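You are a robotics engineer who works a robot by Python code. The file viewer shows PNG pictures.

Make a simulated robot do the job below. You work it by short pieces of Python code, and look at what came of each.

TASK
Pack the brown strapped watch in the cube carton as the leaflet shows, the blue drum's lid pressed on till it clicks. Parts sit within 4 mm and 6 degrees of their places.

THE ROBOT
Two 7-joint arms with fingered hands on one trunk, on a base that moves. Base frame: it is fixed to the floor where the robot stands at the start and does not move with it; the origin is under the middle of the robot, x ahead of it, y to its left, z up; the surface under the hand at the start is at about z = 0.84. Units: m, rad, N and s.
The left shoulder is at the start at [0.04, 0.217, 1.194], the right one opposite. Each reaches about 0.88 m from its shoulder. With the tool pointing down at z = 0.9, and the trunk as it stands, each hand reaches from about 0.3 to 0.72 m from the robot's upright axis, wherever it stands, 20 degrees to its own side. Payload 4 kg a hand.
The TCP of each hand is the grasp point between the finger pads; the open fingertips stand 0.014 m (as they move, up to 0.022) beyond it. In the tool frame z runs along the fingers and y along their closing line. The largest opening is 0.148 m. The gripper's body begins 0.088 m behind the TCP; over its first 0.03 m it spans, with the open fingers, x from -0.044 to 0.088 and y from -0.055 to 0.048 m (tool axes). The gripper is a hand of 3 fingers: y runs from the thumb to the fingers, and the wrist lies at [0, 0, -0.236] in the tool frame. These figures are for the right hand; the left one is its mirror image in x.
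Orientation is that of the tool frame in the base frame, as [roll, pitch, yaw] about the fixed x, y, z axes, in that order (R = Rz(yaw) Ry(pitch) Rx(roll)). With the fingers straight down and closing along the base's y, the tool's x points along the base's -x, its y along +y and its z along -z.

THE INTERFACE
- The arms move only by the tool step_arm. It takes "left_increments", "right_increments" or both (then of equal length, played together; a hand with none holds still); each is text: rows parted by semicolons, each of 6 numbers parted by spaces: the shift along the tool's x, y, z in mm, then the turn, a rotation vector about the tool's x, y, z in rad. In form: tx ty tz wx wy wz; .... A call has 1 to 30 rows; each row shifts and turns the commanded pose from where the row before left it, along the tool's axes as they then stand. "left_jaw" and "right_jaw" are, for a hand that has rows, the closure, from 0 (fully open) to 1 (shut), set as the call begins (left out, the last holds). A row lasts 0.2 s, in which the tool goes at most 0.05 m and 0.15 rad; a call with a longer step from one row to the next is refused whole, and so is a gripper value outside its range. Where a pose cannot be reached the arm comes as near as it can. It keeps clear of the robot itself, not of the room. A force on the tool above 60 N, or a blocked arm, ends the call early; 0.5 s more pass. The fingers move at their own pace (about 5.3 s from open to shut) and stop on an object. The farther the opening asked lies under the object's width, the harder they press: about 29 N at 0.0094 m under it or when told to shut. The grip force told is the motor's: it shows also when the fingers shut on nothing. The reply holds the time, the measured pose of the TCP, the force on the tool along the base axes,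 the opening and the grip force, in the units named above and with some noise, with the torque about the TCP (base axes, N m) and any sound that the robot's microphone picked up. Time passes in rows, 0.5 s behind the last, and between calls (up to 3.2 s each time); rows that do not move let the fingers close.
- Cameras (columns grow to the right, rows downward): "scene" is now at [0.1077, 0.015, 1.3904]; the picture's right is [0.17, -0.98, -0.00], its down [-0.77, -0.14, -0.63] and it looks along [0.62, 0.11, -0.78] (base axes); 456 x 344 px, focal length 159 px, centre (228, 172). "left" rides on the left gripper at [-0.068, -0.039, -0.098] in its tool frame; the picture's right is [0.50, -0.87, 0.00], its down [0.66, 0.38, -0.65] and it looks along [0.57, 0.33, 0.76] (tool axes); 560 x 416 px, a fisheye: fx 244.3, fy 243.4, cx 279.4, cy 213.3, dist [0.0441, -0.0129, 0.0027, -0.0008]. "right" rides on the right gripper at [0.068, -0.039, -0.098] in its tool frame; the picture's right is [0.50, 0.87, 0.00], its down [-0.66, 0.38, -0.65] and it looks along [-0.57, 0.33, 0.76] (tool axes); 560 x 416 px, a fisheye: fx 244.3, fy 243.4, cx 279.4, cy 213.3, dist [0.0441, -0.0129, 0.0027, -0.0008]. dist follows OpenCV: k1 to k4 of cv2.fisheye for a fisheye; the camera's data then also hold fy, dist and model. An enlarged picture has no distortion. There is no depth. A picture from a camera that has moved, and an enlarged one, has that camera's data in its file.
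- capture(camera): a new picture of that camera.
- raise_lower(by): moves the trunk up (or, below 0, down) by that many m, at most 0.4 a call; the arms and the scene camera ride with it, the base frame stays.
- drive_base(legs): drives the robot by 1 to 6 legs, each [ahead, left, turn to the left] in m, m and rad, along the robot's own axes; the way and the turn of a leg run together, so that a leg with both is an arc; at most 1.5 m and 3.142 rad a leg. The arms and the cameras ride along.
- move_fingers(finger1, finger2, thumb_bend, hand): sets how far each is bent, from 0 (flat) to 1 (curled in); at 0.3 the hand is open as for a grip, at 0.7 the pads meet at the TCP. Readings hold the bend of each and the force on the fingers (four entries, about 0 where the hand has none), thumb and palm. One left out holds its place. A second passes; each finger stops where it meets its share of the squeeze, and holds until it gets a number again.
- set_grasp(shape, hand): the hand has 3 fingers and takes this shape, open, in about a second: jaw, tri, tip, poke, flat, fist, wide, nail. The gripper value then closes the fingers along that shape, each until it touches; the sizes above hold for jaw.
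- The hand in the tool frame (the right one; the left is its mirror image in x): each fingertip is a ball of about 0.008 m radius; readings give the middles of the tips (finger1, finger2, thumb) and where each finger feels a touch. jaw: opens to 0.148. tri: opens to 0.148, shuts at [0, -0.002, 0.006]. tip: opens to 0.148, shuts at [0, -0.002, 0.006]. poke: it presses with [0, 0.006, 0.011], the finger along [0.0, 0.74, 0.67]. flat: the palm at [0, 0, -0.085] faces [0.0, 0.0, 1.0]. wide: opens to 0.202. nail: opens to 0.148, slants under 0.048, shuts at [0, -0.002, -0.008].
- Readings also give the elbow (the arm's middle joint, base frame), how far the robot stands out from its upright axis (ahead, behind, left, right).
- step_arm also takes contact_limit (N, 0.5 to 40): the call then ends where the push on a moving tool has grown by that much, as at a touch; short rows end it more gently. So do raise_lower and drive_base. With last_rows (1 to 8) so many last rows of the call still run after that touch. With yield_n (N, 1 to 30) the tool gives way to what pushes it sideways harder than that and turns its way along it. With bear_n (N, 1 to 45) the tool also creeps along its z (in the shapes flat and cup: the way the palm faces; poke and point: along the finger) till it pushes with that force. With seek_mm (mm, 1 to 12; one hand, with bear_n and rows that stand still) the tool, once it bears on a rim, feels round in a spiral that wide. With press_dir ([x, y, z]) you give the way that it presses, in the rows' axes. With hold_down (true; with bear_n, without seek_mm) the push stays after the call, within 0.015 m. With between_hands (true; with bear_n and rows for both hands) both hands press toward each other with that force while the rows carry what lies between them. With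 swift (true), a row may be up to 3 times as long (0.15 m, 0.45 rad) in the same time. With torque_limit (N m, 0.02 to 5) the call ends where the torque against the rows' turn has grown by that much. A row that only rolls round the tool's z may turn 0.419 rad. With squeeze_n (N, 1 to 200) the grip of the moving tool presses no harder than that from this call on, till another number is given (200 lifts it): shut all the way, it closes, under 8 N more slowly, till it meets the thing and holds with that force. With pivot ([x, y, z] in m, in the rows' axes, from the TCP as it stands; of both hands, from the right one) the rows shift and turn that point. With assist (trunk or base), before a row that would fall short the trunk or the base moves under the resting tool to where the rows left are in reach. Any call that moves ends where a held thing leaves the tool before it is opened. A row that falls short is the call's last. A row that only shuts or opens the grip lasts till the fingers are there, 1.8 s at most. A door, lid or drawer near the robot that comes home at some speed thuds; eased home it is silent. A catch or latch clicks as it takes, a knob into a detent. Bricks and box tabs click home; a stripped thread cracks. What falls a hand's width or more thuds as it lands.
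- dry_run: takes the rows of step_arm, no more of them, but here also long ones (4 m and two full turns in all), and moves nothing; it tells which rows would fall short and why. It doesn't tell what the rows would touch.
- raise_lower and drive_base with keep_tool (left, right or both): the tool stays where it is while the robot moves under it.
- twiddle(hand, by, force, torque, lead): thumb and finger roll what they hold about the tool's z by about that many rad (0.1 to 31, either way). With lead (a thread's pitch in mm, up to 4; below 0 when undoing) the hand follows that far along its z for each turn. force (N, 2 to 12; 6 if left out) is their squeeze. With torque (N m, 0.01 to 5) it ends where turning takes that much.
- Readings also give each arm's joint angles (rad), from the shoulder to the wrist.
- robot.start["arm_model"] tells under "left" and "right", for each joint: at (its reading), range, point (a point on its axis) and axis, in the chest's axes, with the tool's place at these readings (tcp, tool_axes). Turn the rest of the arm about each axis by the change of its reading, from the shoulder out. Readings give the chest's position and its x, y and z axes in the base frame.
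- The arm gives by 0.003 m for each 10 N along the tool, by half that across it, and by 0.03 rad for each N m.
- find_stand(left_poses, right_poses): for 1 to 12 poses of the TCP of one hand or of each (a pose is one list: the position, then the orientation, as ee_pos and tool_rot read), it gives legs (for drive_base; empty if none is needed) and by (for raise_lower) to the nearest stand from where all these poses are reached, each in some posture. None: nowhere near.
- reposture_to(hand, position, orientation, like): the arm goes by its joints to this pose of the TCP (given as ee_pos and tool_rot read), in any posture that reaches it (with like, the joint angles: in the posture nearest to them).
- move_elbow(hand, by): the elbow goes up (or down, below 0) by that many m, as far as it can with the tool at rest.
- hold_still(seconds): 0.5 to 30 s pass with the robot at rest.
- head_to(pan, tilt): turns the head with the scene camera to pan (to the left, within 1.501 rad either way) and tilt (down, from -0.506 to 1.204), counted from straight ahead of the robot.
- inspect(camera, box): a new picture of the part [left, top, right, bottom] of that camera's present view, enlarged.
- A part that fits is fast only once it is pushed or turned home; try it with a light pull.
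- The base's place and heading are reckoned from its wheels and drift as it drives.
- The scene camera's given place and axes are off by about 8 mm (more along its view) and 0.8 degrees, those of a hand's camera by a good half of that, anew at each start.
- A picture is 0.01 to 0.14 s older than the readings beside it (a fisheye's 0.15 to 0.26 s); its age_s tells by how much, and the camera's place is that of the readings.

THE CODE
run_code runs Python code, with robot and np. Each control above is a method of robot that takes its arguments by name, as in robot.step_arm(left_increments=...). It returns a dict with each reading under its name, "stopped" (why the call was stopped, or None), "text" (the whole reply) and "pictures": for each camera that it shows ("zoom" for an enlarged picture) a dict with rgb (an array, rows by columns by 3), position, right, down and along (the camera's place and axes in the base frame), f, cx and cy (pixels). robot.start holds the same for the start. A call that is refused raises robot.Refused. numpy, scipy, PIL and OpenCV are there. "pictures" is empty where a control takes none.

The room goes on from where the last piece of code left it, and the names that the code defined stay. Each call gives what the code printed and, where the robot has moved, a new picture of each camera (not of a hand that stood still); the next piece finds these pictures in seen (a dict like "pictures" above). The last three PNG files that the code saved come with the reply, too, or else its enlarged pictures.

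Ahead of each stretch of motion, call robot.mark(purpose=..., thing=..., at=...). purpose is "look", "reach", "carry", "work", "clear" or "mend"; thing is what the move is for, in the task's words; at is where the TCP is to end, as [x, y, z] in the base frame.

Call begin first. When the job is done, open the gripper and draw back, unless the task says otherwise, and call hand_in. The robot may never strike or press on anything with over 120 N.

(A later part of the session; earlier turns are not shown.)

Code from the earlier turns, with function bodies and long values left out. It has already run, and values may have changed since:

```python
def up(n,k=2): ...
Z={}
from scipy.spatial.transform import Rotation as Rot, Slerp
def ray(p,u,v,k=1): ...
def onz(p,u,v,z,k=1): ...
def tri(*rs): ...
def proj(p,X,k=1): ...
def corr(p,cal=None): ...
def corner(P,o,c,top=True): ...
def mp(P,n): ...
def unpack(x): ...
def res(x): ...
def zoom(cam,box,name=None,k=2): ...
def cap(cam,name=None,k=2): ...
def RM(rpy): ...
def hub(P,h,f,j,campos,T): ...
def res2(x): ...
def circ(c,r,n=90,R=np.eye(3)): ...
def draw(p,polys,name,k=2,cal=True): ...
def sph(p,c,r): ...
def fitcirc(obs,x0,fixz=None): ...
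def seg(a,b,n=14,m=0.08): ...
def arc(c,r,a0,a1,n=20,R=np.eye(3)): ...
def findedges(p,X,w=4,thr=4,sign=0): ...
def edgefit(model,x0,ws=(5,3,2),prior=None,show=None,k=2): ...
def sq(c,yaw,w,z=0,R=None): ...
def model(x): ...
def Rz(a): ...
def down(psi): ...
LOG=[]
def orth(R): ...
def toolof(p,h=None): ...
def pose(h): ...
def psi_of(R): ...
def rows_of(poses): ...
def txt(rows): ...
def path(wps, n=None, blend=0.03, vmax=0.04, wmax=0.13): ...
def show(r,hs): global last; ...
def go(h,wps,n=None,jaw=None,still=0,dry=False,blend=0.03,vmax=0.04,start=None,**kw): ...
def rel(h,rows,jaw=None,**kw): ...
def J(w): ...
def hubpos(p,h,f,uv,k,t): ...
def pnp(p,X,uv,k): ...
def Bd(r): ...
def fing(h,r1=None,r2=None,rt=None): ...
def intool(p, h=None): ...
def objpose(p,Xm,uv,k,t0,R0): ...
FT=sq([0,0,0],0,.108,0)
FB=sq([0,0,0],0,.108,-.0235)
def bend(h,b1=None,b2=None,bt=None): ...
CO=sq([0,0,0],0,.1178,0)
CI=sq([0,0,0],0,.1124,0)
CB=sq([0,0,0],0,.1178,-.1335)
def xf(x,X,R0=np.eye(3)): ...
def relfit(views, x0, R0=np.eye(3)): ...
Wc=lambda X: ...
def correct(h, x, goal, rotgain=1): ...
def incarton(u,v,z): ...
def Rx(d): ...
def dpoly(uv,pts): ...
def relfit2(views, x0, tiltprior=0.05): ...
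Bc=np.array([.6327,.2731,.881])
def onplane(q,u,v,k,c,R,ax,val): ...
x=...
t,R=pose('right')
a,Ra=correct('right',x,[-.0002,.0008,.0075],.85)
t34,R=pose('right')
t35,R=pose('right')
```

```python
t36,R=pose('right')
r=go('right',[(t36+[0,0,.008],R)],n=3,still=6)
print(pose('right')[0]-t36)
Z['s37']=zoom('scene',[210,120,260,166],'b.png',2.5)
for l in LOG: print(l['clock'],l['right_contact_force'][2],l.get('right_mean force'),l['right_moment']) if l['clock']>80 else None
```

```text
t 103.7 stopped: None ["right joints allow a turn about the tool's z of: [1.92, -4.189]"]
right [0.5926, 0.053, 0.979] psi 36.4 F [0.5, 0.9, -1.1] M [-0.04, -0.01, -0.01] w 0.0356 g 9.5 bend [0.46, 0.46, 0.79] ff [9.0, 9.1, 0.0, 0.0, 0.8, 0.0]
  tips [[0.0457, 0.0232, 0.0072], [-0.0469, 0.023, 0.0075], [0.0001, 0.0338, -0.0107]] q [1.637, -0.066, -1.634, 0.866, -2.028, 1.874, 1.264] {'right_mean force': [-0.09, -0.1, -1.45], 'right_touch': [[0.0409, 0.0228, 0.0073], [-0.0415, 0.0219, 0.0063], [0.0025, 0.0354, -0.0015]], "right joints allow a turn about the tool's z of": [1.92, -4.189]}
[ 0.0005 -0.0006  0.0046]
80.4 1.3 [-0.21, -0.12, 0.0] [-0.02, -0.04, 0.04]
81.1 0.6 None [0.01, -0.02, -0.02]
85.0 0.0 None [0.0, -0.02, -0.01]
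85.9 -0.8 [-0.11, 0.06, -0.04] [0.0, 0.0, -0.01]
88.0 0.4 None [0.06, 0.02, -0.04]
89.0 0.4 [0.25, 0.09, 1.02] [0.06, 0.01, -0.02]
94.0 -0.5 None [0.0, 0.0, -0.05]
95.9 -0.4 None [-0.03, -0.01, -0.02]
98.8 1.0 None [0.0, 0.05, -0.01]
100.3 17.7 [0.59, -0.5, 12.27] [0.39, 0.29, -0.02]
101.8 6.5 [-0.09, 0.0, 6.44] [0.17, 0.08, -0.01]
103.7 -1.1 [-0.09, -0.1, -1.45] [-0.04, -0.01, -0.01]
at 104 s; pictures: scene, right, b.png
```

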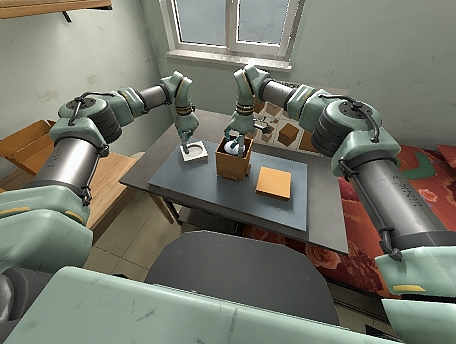

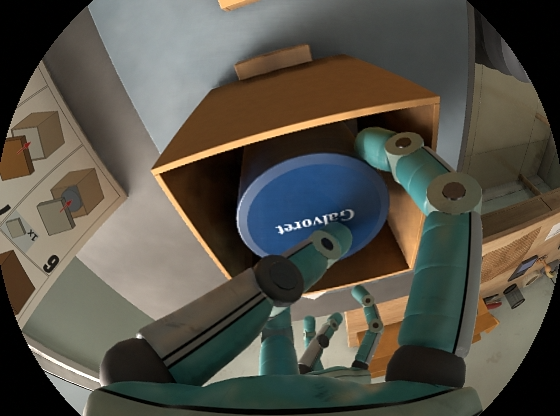

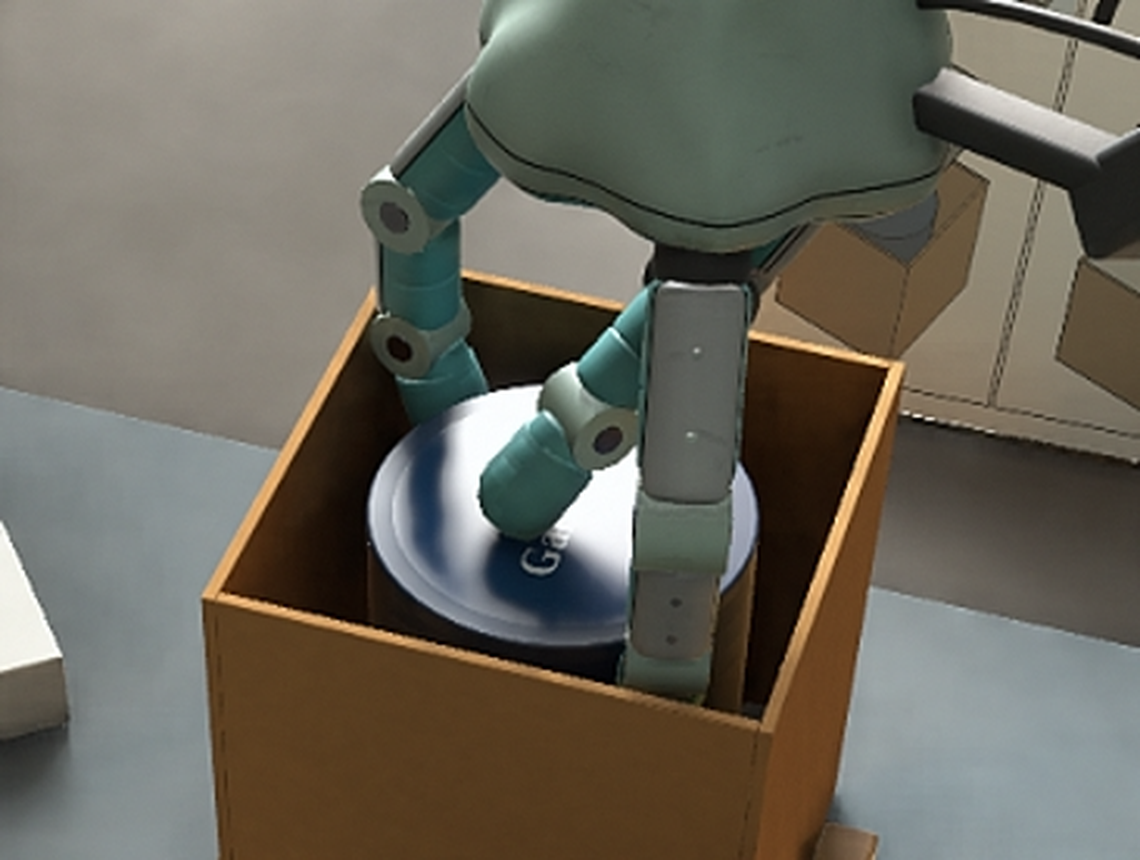

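```python
t,R=pose('right')
robot.mark(purpose='work',thing="blue drum's lid",at=list(t-[0,0,.004]))
r=go('right',[(t+[-.0003,.0003,-.005],R)],n=3)
robot.mark(purpose='clear',thing="blue drum's lid",at=[t[0],t[1],1.06])
r=fing('right',.061,.061)
def Ry(d): return Rot.from_euler('y',d,degrees=True).as_matrix()
tl,Rl=pose('left');tr,Rr_=pose('right')
for H,az,roll in(([.46,.06,1.12],0,0),([.50,.08,1.13],0,0),([.42,.05,1.10],0,0)):
    H=np.array(H);M=Rz(np.radians(az))@Ry(roll)
    RHl=M@Rx(-90)@down(0);RHr=M@Rx(90)@down(0)
    a=rows_of([(tl,Rl),(tl+[0,0,.05],Rl),(H,RHl)])
    pr=H-RHr@np.array([0,.04,.0235])
    b=rows_of([(tr,Rr_),(tr+[0,0,.08],Rr_),(pr-RHr[:,2]*.05,RHr),(pr,RHr)])
    print(H,robot.dry_run(left_increments=txt(a))['text'],'\n',robot.dry_run(right_increments=txt(b))['text'])
```

```text
t 104.5 stopped: None ["right joints allow a turn about the tool's z of: [1.92, -4.189]"]
right [0.592, 0.0536, 0.9742] psi 36.5 F [-0.7, 0.0, 1.2] M [0.02, 0.08, 0.02] w 0.0356 g 10.7 bend [0.46, 0.46, 0.8] ff [9.2, 8.9, 0.1, 0.0, 2.1, 0.0]
  tips [[0.0457, 0.0232, 0.0072], [-0.0469, 0.023, 0.0075], [0.0001, 0.0338, -0.0107]] q [1.632, -0.068, -1.634, 0.866, -2.03, 1.871, 1.267] {'right_touch': [[0.0407, 0.023, 0.0063], [-0.0421, 0.0223, 0.0079], [0.0025, 0.0352, -0.0025]], "right joints allow a turn about the tool's z of": [1.92, -4.189]}
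t 105.9 stopped: None []
right [0.5901, 0.0541, 0.9743] psi 36.4 F [0.7, -1.7, 2.0] M [0.09, 0.06, -0.04] w 0.0438 g 1.7 bend [0.41, 0.43, 0.82] ff [0.0, 1.3, 0.0, 0.0, 2.5, 0.0]
  tips [[0.0551, 0.0277, 0.0071], [-0.0515, 0.0232, 0.0049], [0.0005, 0.0364, -0.0131]] q [1.63, -0.065, -1.632, 0.867, -2.03, 1.868, 1.269] {'right_mean force': [1.8, -2.2, 2.06], 'right_touch': [None, [-0.0668, 0.0371, -0.0151], [-0.0042, 0.0367, -0.0043]]}
  radii [0.0617 0.0565 0.0364]
[0.46 0.06 1.12] every row is in reach
left fingertips at the last pose, as now bent (base frame): [[0.507, 0.05, 1.091], [0.411, 0.051, 1.091], [0.459, 0.068, 1.085]] 
 every row is in reach
right fingertips at the last pose, as now bent (base frame): [[0.405, 0.045, 1.105], [0.512, 0.043, 1.103], [0.46, 0.025, 1.115]]
[0.5  0.08 1.13] every row is in reach
left fingertips at the last pose, as now bent (base frame): [[0.547, 0.07, 1.101], [0.451, 0.071, 1.101], [0.499, 0.088, 1.095]] 
 every row is in reach
right fingertips at the last pose, as now bent (base frame): [[0.445, 0.065, 1.116], [0.552, 0.063, 1.113], [0.5, 0.045, 1.125]]
[0.42 0.05 1.1 ] every row is in reach
left fingertips at the last pose, as now bent (base frame): [[0.467, 0.041, 1.071], [0.371, 0.041, 1.071], [0.419, 0.058, 1.065]] 
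 every row is in reach
right fingertips at the last pose, as now bent (base frame): [[0.366, 0.035, 1.085], [0.473, 0.033, 1.083], [0.421, 0.015, 1.095]]
at 106 s; pictures: scene, right
```

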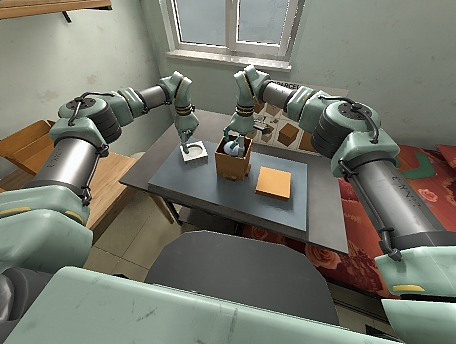

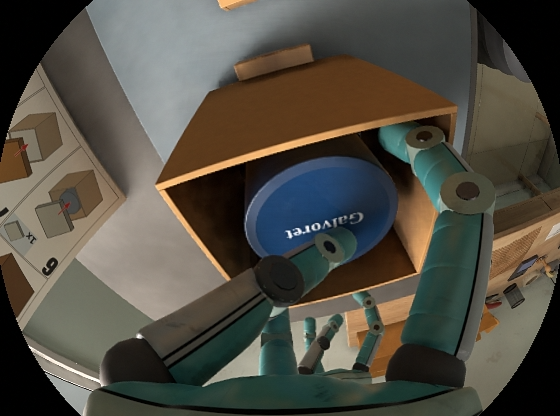

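```python
Z['s38']=zoom('scene',[205,122,265,185],'b.png',2.5)
draw(Z['s38'],[Wc(CO),Wc(CB)],'b.png',2.5)
Z['r38']=zoom('right',[130,30,490,310],'a.png',2)
```

```text
at 106 s; pictures: b.png, a.png
```

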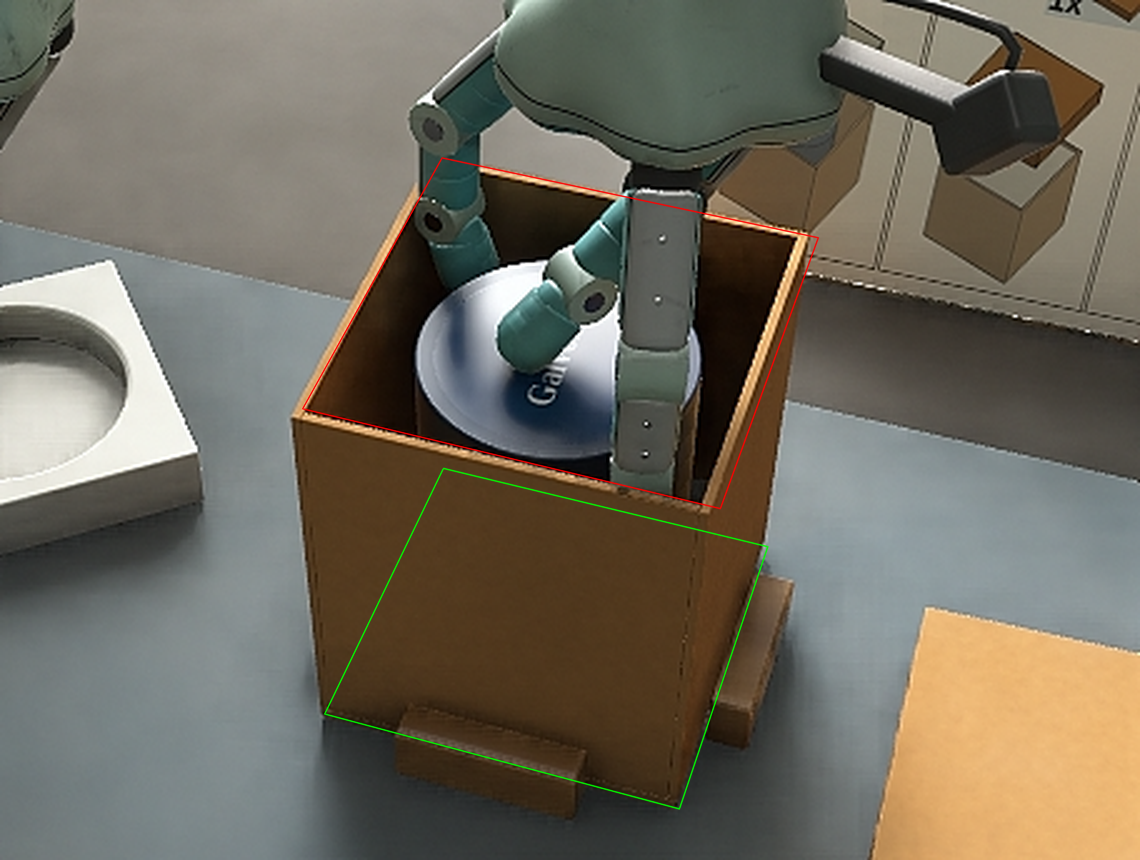

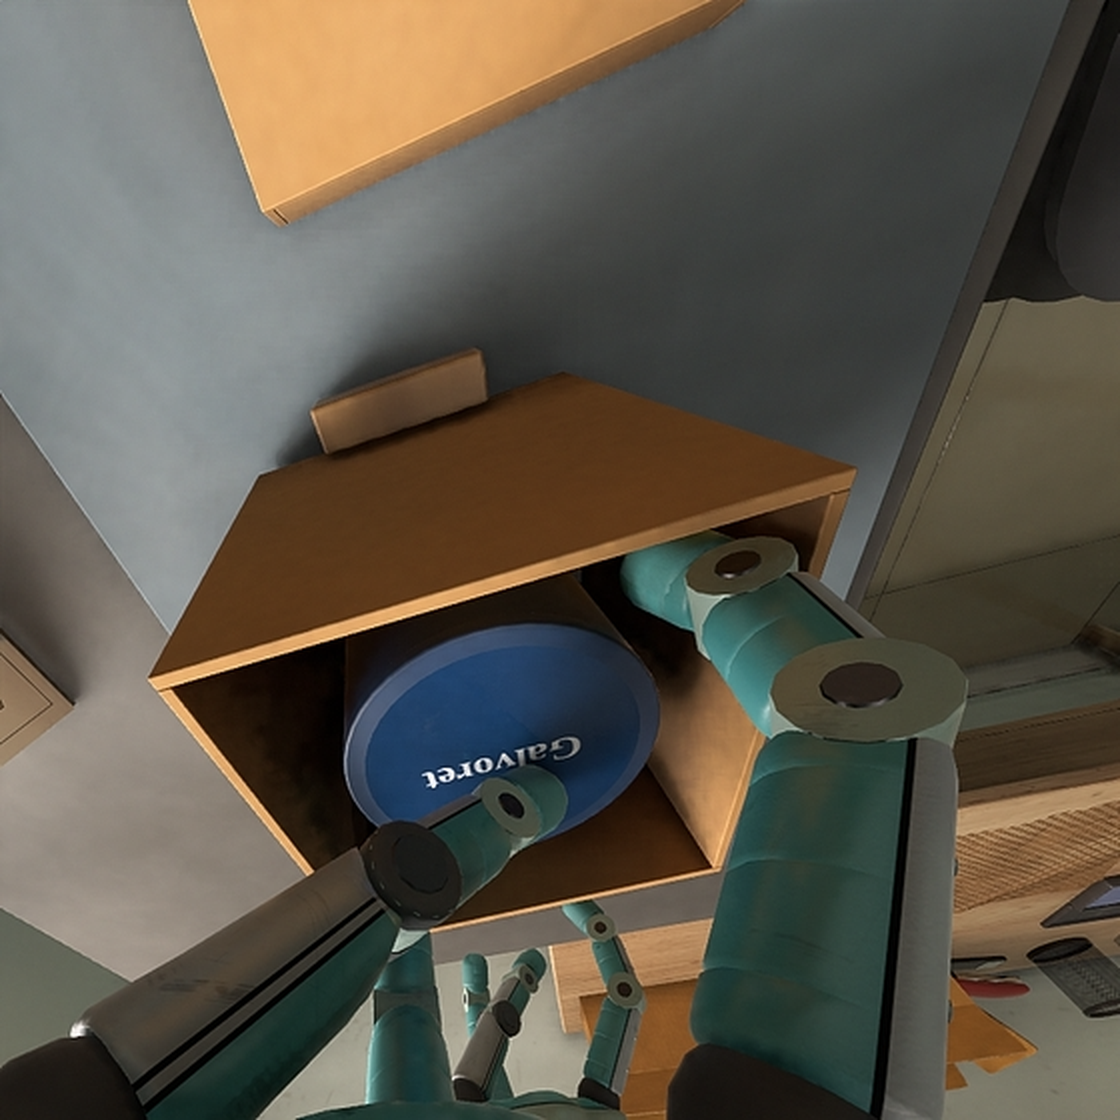

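```python
t,R=pose('right');sh=R@np.array([0,-.007,0]);sh[2]=0
r=go('right',[(t+sh+[0,0,.004],R),(t+sh+[0,0,.06],R)],n=10,blend=.004)
Z['s39']=zoom('scene',[205,122,265,185])
draw(Z['s39'],[Wc(CO),Wc(CB)],'b.png',2.5)
Z['r39']=zoom('right',[130,30,490,310],'a.png',2)
```

```text
t 108.2 stopped: None ["right joints allow a turn about the tool's z of: [1.92, -4.189]"]
right [0.5938, 0.0503, 1.0342] psi 36.7 F [0.2, 0.6, -0.1] M [0.02, 0.04, -0.02] w 0.0413 g 0.1 bend [0.41, 0.41, 0.81] ff [0.1, 0.0, 0.0, 0.0, 0.0, 0.0]
  tips [[0.0537, 0.0295, 0.0071], [-0.0527, 0.0303, 0.006], [-0.001, 0.034, -0.0114]] q [1.737, -0.079, -1.644, 0.808, -1.988, 1.965, 1.178] {"right joints allow a turn about the tool's z of": [1.92, -4.189]}
at 108 s; pictures: scene, right, b.png, a.png
```

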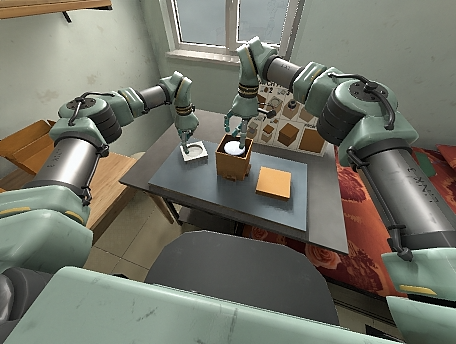

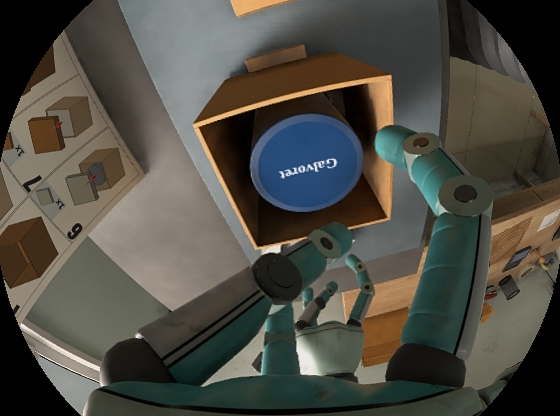

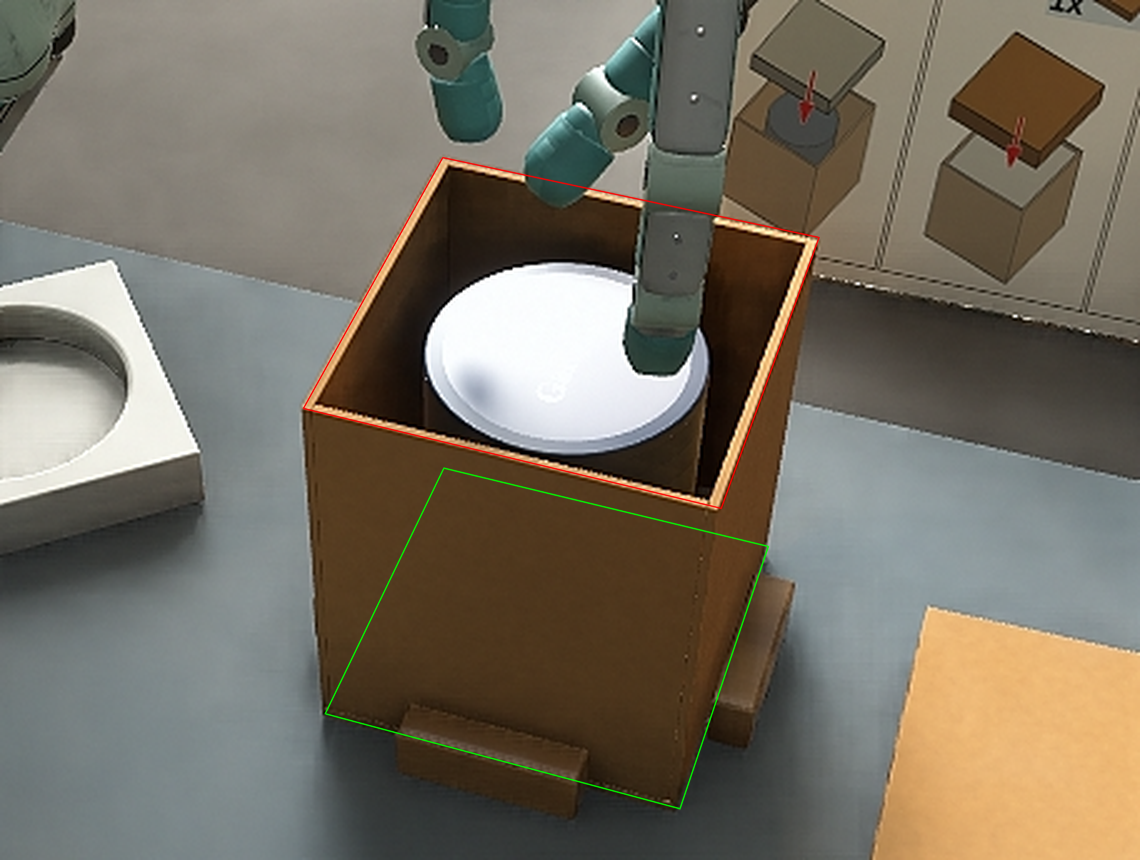

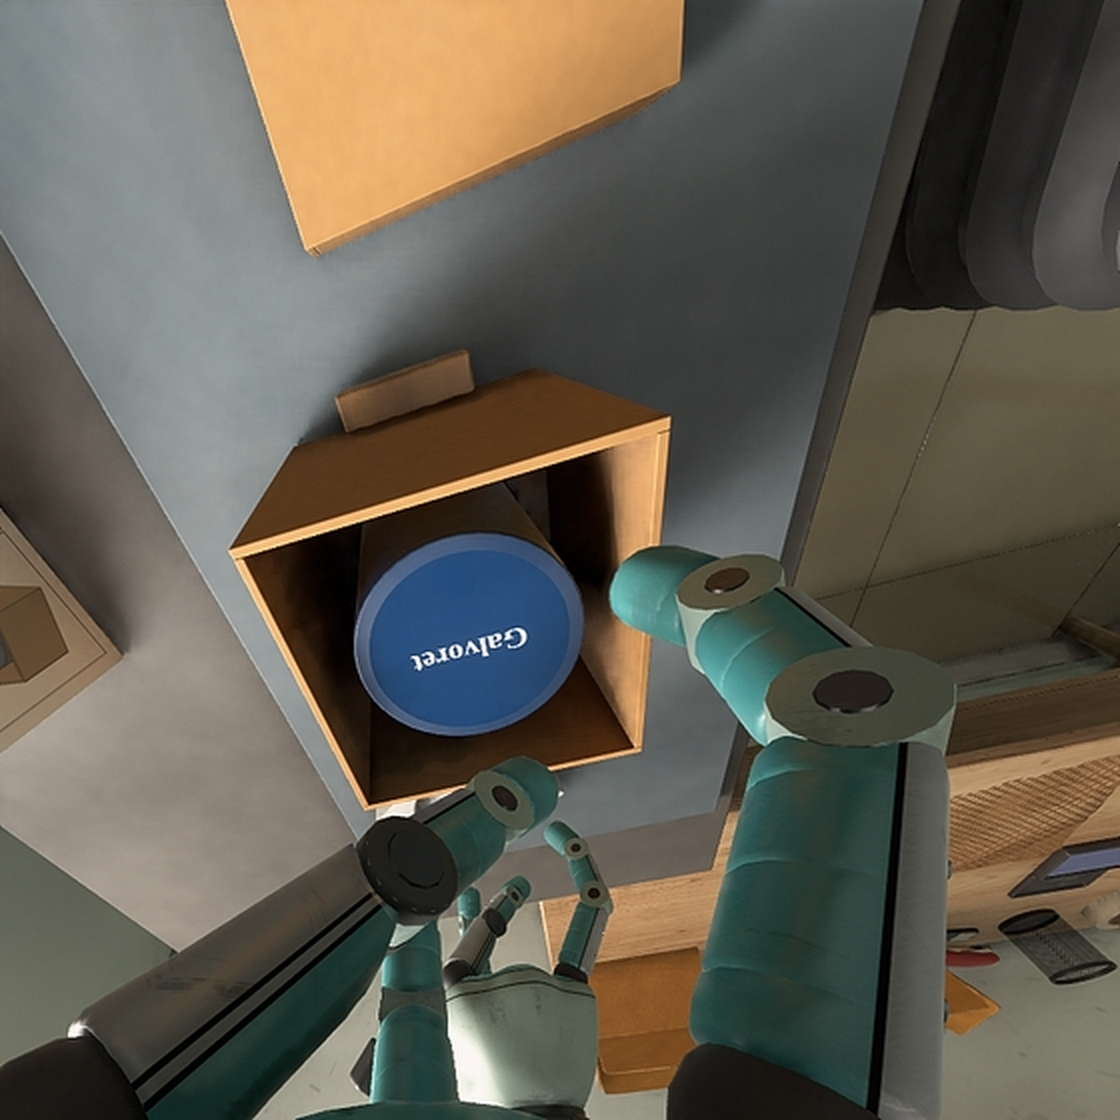

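```python
xd=relfit2([(Z['r39'],2,[CO[0],CO[1],CI[1],CO[2],CI[2],CO[3],CB[1],CB[2]],[(366,810),(229,551),(243,558),(670,417),(656,434),(641,752),(297,448),(538,369)],
 [(.0413,0,[(354,640),(390,567),(480,532),(560,565),(584,620),(545,701),(455,736),(385,710)])]),
(Z['s39'],2.5,[CO[3],CO[2],CO[1],CO[0]],[(303,408),(720,508),(818,238),(442,157)],
 [(.0413,0,[(424,352),(470,285),(560,262),(710,362),(470,425),(575,455),(670,427)])])],[0,0,-.014],.02)
robot.mark(purpose='reach',thing='top foam insert',at=list(Bc))
r=show(robot.set_grasp(shape='jaw',hand='left'),['left'])
Z['l40']=zoom('left',[130,20,430,270],'a.png',2)
```

```text
obj in carton [ 0.0002  0.0003 -0.0135  0.0051  0.0015 -0.    ] sd [0.0003 0.0003 0.0005 0.0109 0.0087 0.001 ]
 cams [[-0.0008  0.0013  0.0011  0.0035  0.0098 -0.0032]
 [ 0.0001  0.0002 -0.0001  0.0009  0.0003 -0.0003]]
 res [-0.   0.3  0.1 -0.3 -0.3  0.3 -0.   0.  -0.3 -0.6  0.2  0.5 -0.4  0.3 -0.1 -0.8  0.3 -0.1 -0.3 -0.  -0.4 -0.5  0.1 -0.4  0.7 -0.5  0.3 -0.2  0.3  0.3  0.4
  1.2 -0.4 -0.5 -0.1 -0.   0.  -0.  -0.4 -0.1  0.1 -0.6 -0.1  0.  -0.   0.3 -0.3  0.6  0.1  0.2 -0.1  0.2  0.1 -0.1]
t 109.1 stopped: None []
left [0.63, 0.2775, 0.9305] psi 31.7 F [1.0, -0.1, 0.3] M [0.0, -0.03, -0.03] w 0.1413 g 0.1 bend [0.3, 0.3, 0.32] ff [0.0, 0.0, 0.0, 0.0, 0.0, 0.1]
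  tips [[-0.0699, 0.0406, 0.0059], [0.0696, 0.0407, 0.0065], [-0.0001, -0.079, 0.0075]] q [1.557, 0.55, -1.632, 1.056, -2.124, 1.819, -1.086] {}
at 109 s; pictures: scene, left, a.png
```

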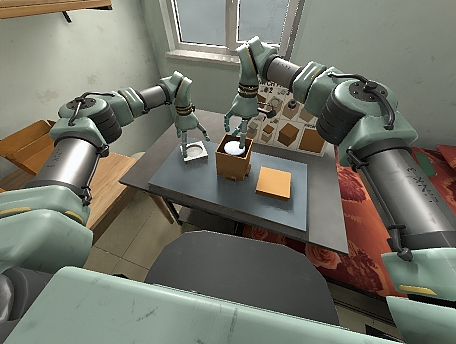

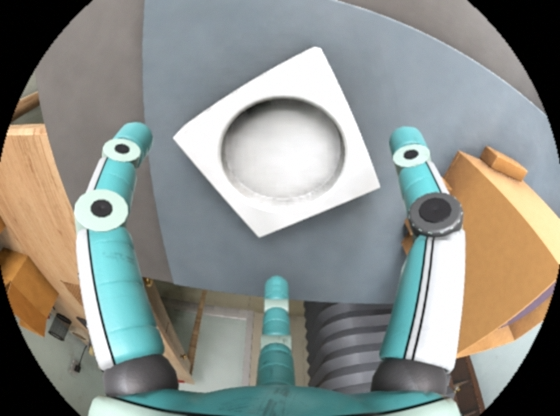

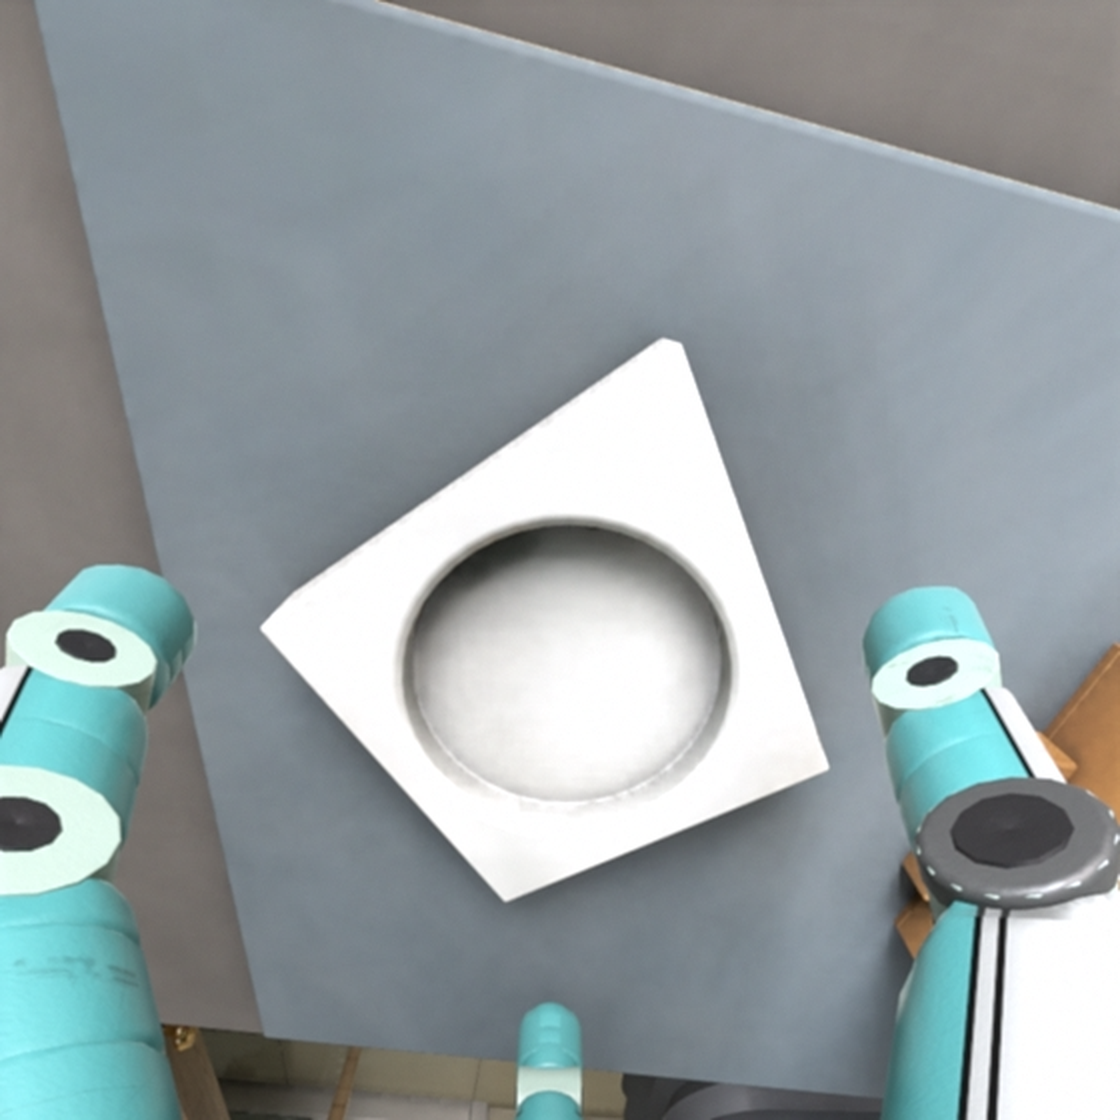

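```python
o,Ro=objpose(Z['l40'],[*FT[:4],FB[0],FB[1]],[(260,627),(682,343),(830,769),(507,903),(296,590),(663,336)],2,[0,0,.05],down(0).T)
t,R=pose('left');cB=t+R@o;yawB=psi_of(R)-psi_of(Ro.T);print(cB,yawB)
RF=down(yawB);tg=cB-RF@np.array([0,-.006,-.001])
r=go('left',[(tg,RF)],n=6,contact_limit=3,squeeze_n=15)
if r['stopped'] is None:
    r=fing('left',.055,.055,.055)
Z['l41']=zoom('left',[130,20,430,270],'a.png',2)
```

```text
in tool [-0.0002 -0.0043  0.0513] psi rel -0.08 up [-0.0017  0.0062 -1.    ] res [ 1.7 -0.4 -1.1 -1.9 -0.1  0.4 -1.4 -1.9 -1.9  2.9  2.2  1.1]
[0.6327 0.2756 0.8796] 31.735609597452363
t 112.4 stopped: None ["left joints allow a turn about the tool's z of: [1.92, -4.363]"]
left [0.6277, 0.2785, 0.8787] psi 31.7 F [-0.2, -0.7, -0.6] M [-0.02, 0.01, -0.02] w 0.1471 g 0.1 bend [0.3, 0.3, 0.31] ff [0.0, 0.1, 0.0, 0.0, 0.0, 0.0]
  tips [[-0.071, 0.0408, 0.0055], [0.0709, 0.041, 0.0061], [0.0001, -0.0816, 0.0063]] q [1.463, 0.541, -1.621, 1.031, -2.129, 1.721, -1.052] {"left joints allow a turn about the tool's z of": [1.92, -4.363]}
t 113.7 stopped: None []
left [0.6278, 0.2783, 0.8788] psi 31.7 F [0.6, 0.2, 0.4] M [0.02, 0.02, -0.01] w 0.1089 g 2.0 bend [0.36, 0.37, 0.34] ff [2.0, 2.0, 0.1, 0.1, 0.0, 0.0]
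  tips [[-0.0611, 0.0336, 0.0072], [0.0626, 0.034, 0.0069], [-0.0001, -0.0742, 0.0068]] q [1.463, 0.541, -1.621, 1.031, -2.129, 1.721, -1.052] {'left_mean force': [-0.14, 0.44, 0.21], 'left_touch': [[-0.0551, 0.0333, 0.0067], [0.0539, 0.0342, 0.0071], None]}
  radii [0.0697 0.0712 0.0742]
at 114 s; pictures: scene, left, a.png
```

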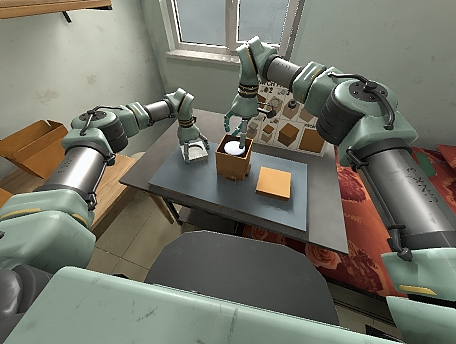

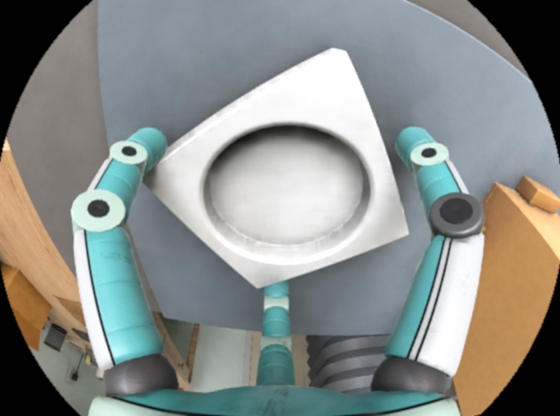

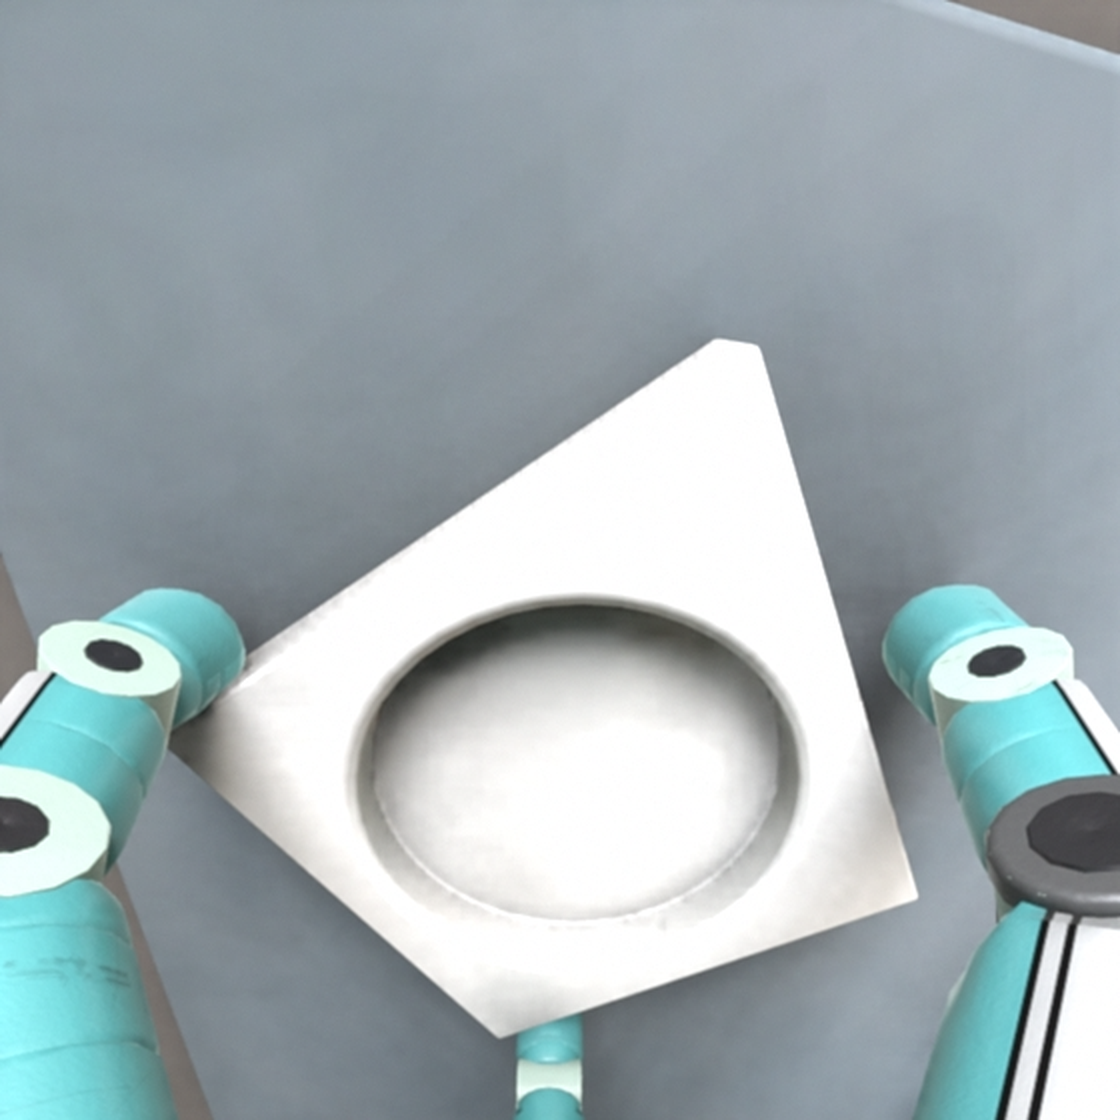

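```python
H=np.array([.45,.065,1.13]);RHl=Rx(-90)@down(0);RHr=Rx(90)@down(0)
pr=H-RHr@np.array([0,.033,.0245])
robot.mark(purpose='reach',thing='top foam insert',at=list(pr))
r=fing('right',.081,.081,.036)
t,R=pose('right')
wp=[(pr-RHr[:,2]*.05,RHr)]
go('right',wp,n=17,dry=True)
r=go('right',wp,n=17,squeeze_n=14)
show(r,['left'])
Z['l42']=zoom('left',[130,20,430,270],'a.png',2)
```

```text
t 115.1 stopped: None []
right [0.594, 0.0503, 1.0341] psi 36.5 F [-0.4, 0.5, -0.2] M [0.01, -0.02, -0.02] w 0.0731 g 0.1 bend [0.3, 0.3, 0.7] ff [0.0, 0.1, 0.0, 0.0, 0.0, 0.0]
  tips [[0.0712, 0.0408, 0.0061], [-0.0701, 0.0408, 0.0067], [0.0001, -0.0117, 0.0092]] q [1.737, -0.079, -1.644, 0.806, -1.988, 1.965, 1.176] {'right_mean force': [0.0, -0.05, -0.35]}
  radii [0.0821 0.0811 0.0117]
17 every row is in reach
right fingertips at the last pose, as now bent (base frame): [[0.379, -0.004, 1.136], [0.52, -0.004, 1.137], [0.45, 0.0, 1.085]]
t 119.8 stopped: None ["right joints allow a turn about the tool's z of: [1.047, -4.887]"]
right [0.4514, -0.0097, 1.096] psi 0.1 F [0.0, -1.0, 0.8] M [-0.01, 0.0, 0.04] w 0.0889 g 0.1 bend [0.3, 0.3, 0.54] ff [0.1, 0.1, 0.0, 0.0, 0.0, 0.0]
  tips [[0.0712, 0.0408, 0.0061], [-0.0701, 0.0408, 0.0067], [-0.0001, -0.0352, 0.0044]] q [0.668, 0.576, -0.541, 1.946, -1.408, 1.082, 1.997] {"right joints allow a turn about the tool's z of": [1.047, -4.887]}
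t 119.8 stopped: None ["right joints allow a turn about the tool's z of: [1.047, -4.887]"]
left [0.6287, 0.2767, 0.8796] psi 31.7 F [0.3, -0.5, 0.1] M [-0.03, -0.01, 0.01] w 0.1041 g 5.6 bend [0.36, 0.37, 0.37] ff [4.0, 4.0, 0.1, 0.0, 3.6, 0.0]
  tips [[-0.0617, 0.0349, 0.0062], [0.0597, 0.0346, 0.0069], [0.0, -0.0671, 0.0063]] q [1.459, 0.539, -1.62, 1.023, -2.128, 1.719, -1.056] {'left_touch': [[-0.0564, 0.0356, 0.0069], [0.0526, 0.0355, 0.0071], [0.0005, -0.061, 0.0056]]}
at 120 s; pictures: scene, right, left, a.png
```

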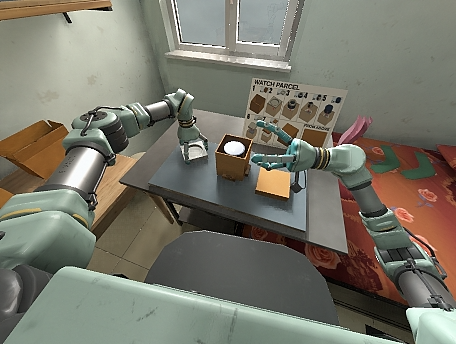

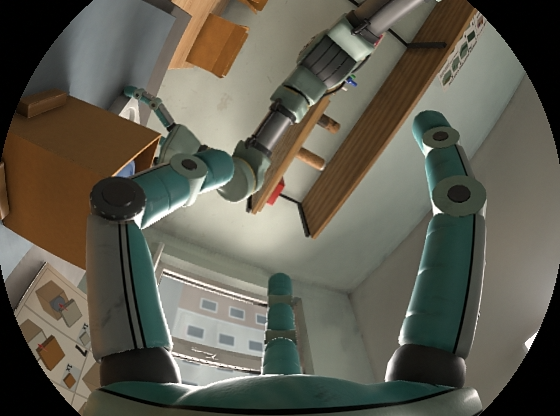

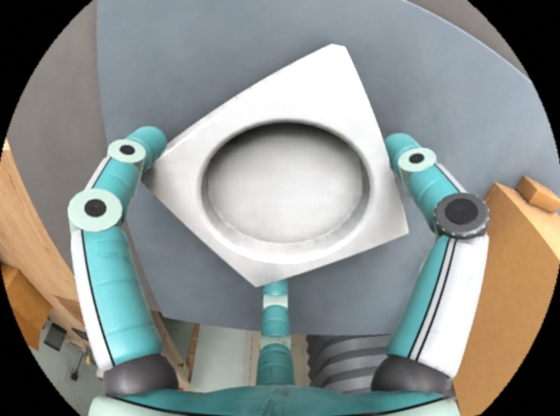

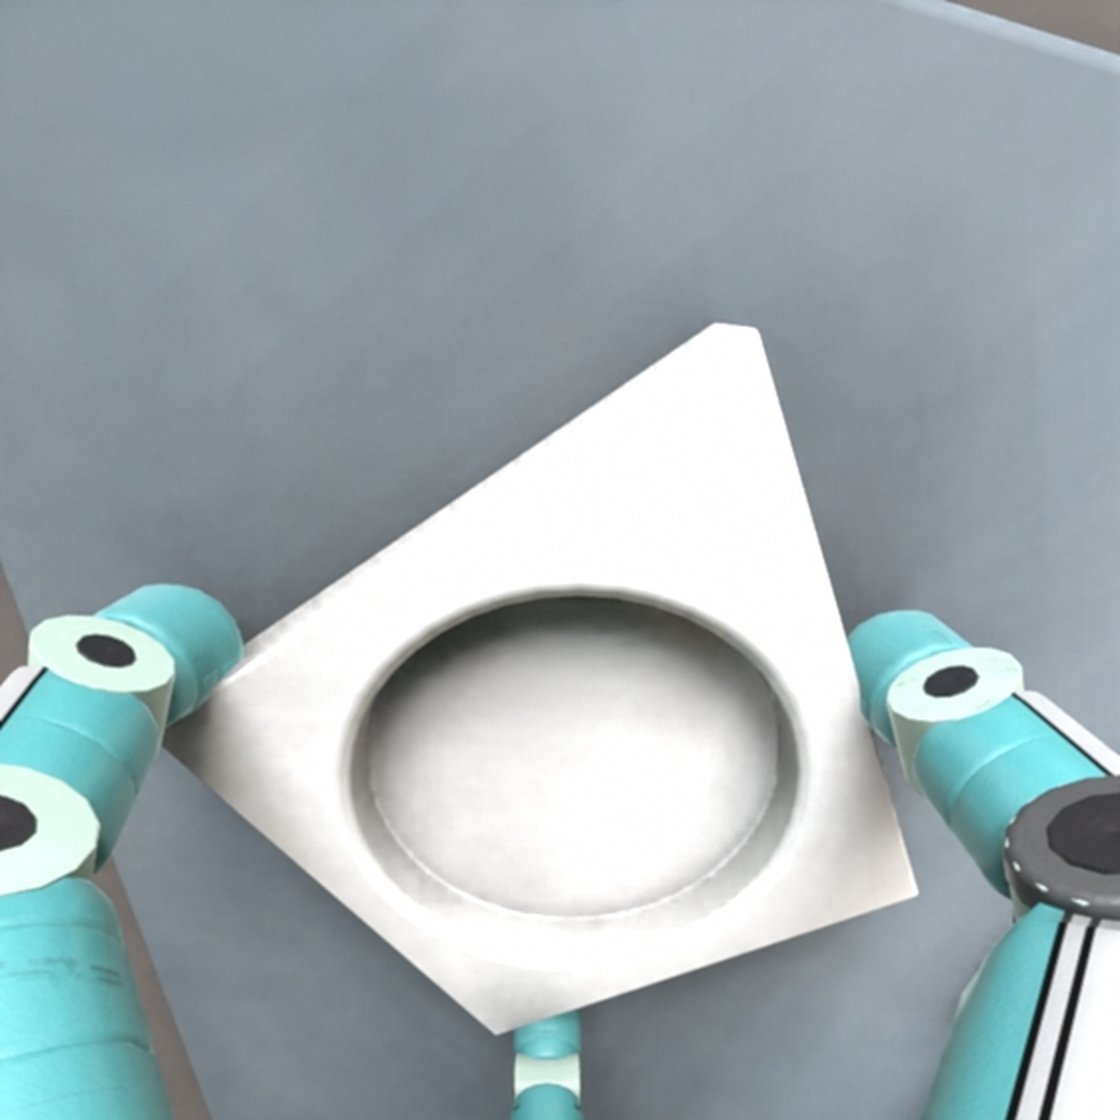

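```python
oL,RoL=objpose(Z['l42'],[FT[1],FT[2],FT[3],FB[1]],[(759,328),(918,894),(497,1035),(714,321)],2,[0,0,.0],down(0).T)
t,R=pose('left');tg=H-RHl@oL
wp=[(t+[-.01,0,.09],R),(tg+[.01,.09,0],RHl),(tg,RHl)]
go('left',wp,n=24,dry=True)
robot.mark(purpose='carry',thing='top foam insert',at=list(tg))
r=go('left',wp,n=24,blend=.05)
Z['r43']=zoom('right',[130,30,490,310],'a.png',2)
Z['s43']=zoom('scene',[205,100,305,180],'b.png',2.5)
```

```text
in tool [-0.0019 -0.0062 -0.0026] psi rel -0.48 up [ 0.029  -0.0031 -0.9996] res [-1.1  0.5 -0.  -0.8 -0.3  0.9  1.6 -0.6]
24 every row is in reach
left fingertips at the last pose, as now bent (base frame): [[0.509, 0.056, 1.087], [0.388, 0.054, 1.086], [0.447, 0.055, 1.189]]
t 125.6 stopped: None ["left joints allow a turn about the tool's z of: [1.745, -5.76]"]
left [0.447, 0.0614, 1.1217] psi -0.1 F [-0.6, -0.5, 0.4] M [-0.03, 0.0, 0.02] w 0.1041 g 5.8 bend [0.36, 0.37, 0.37] ff [3.9, 4.1, 0.0, 0.1, 3.6, 0.0]
  tips [[-0.0617, 0.0349, 0.0062], [0.0597, 0.0346, 0.0069], [0.0002, -0.0669, 0.0061]] q [0.846, 0.855, -0.782, 1.953, -0.958, 0.909, -1.335] {'left_touch': [[-0.056, 0.0347, 0.0068], [0.0527, 0.0347, 0.0065], [-0.0003, -0.0611, 0.006]], "left joints allow a turn about the tool's z of": [1.745, -5.76]}
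at 126 s; pictures: scene, left, a.png, b.png
```

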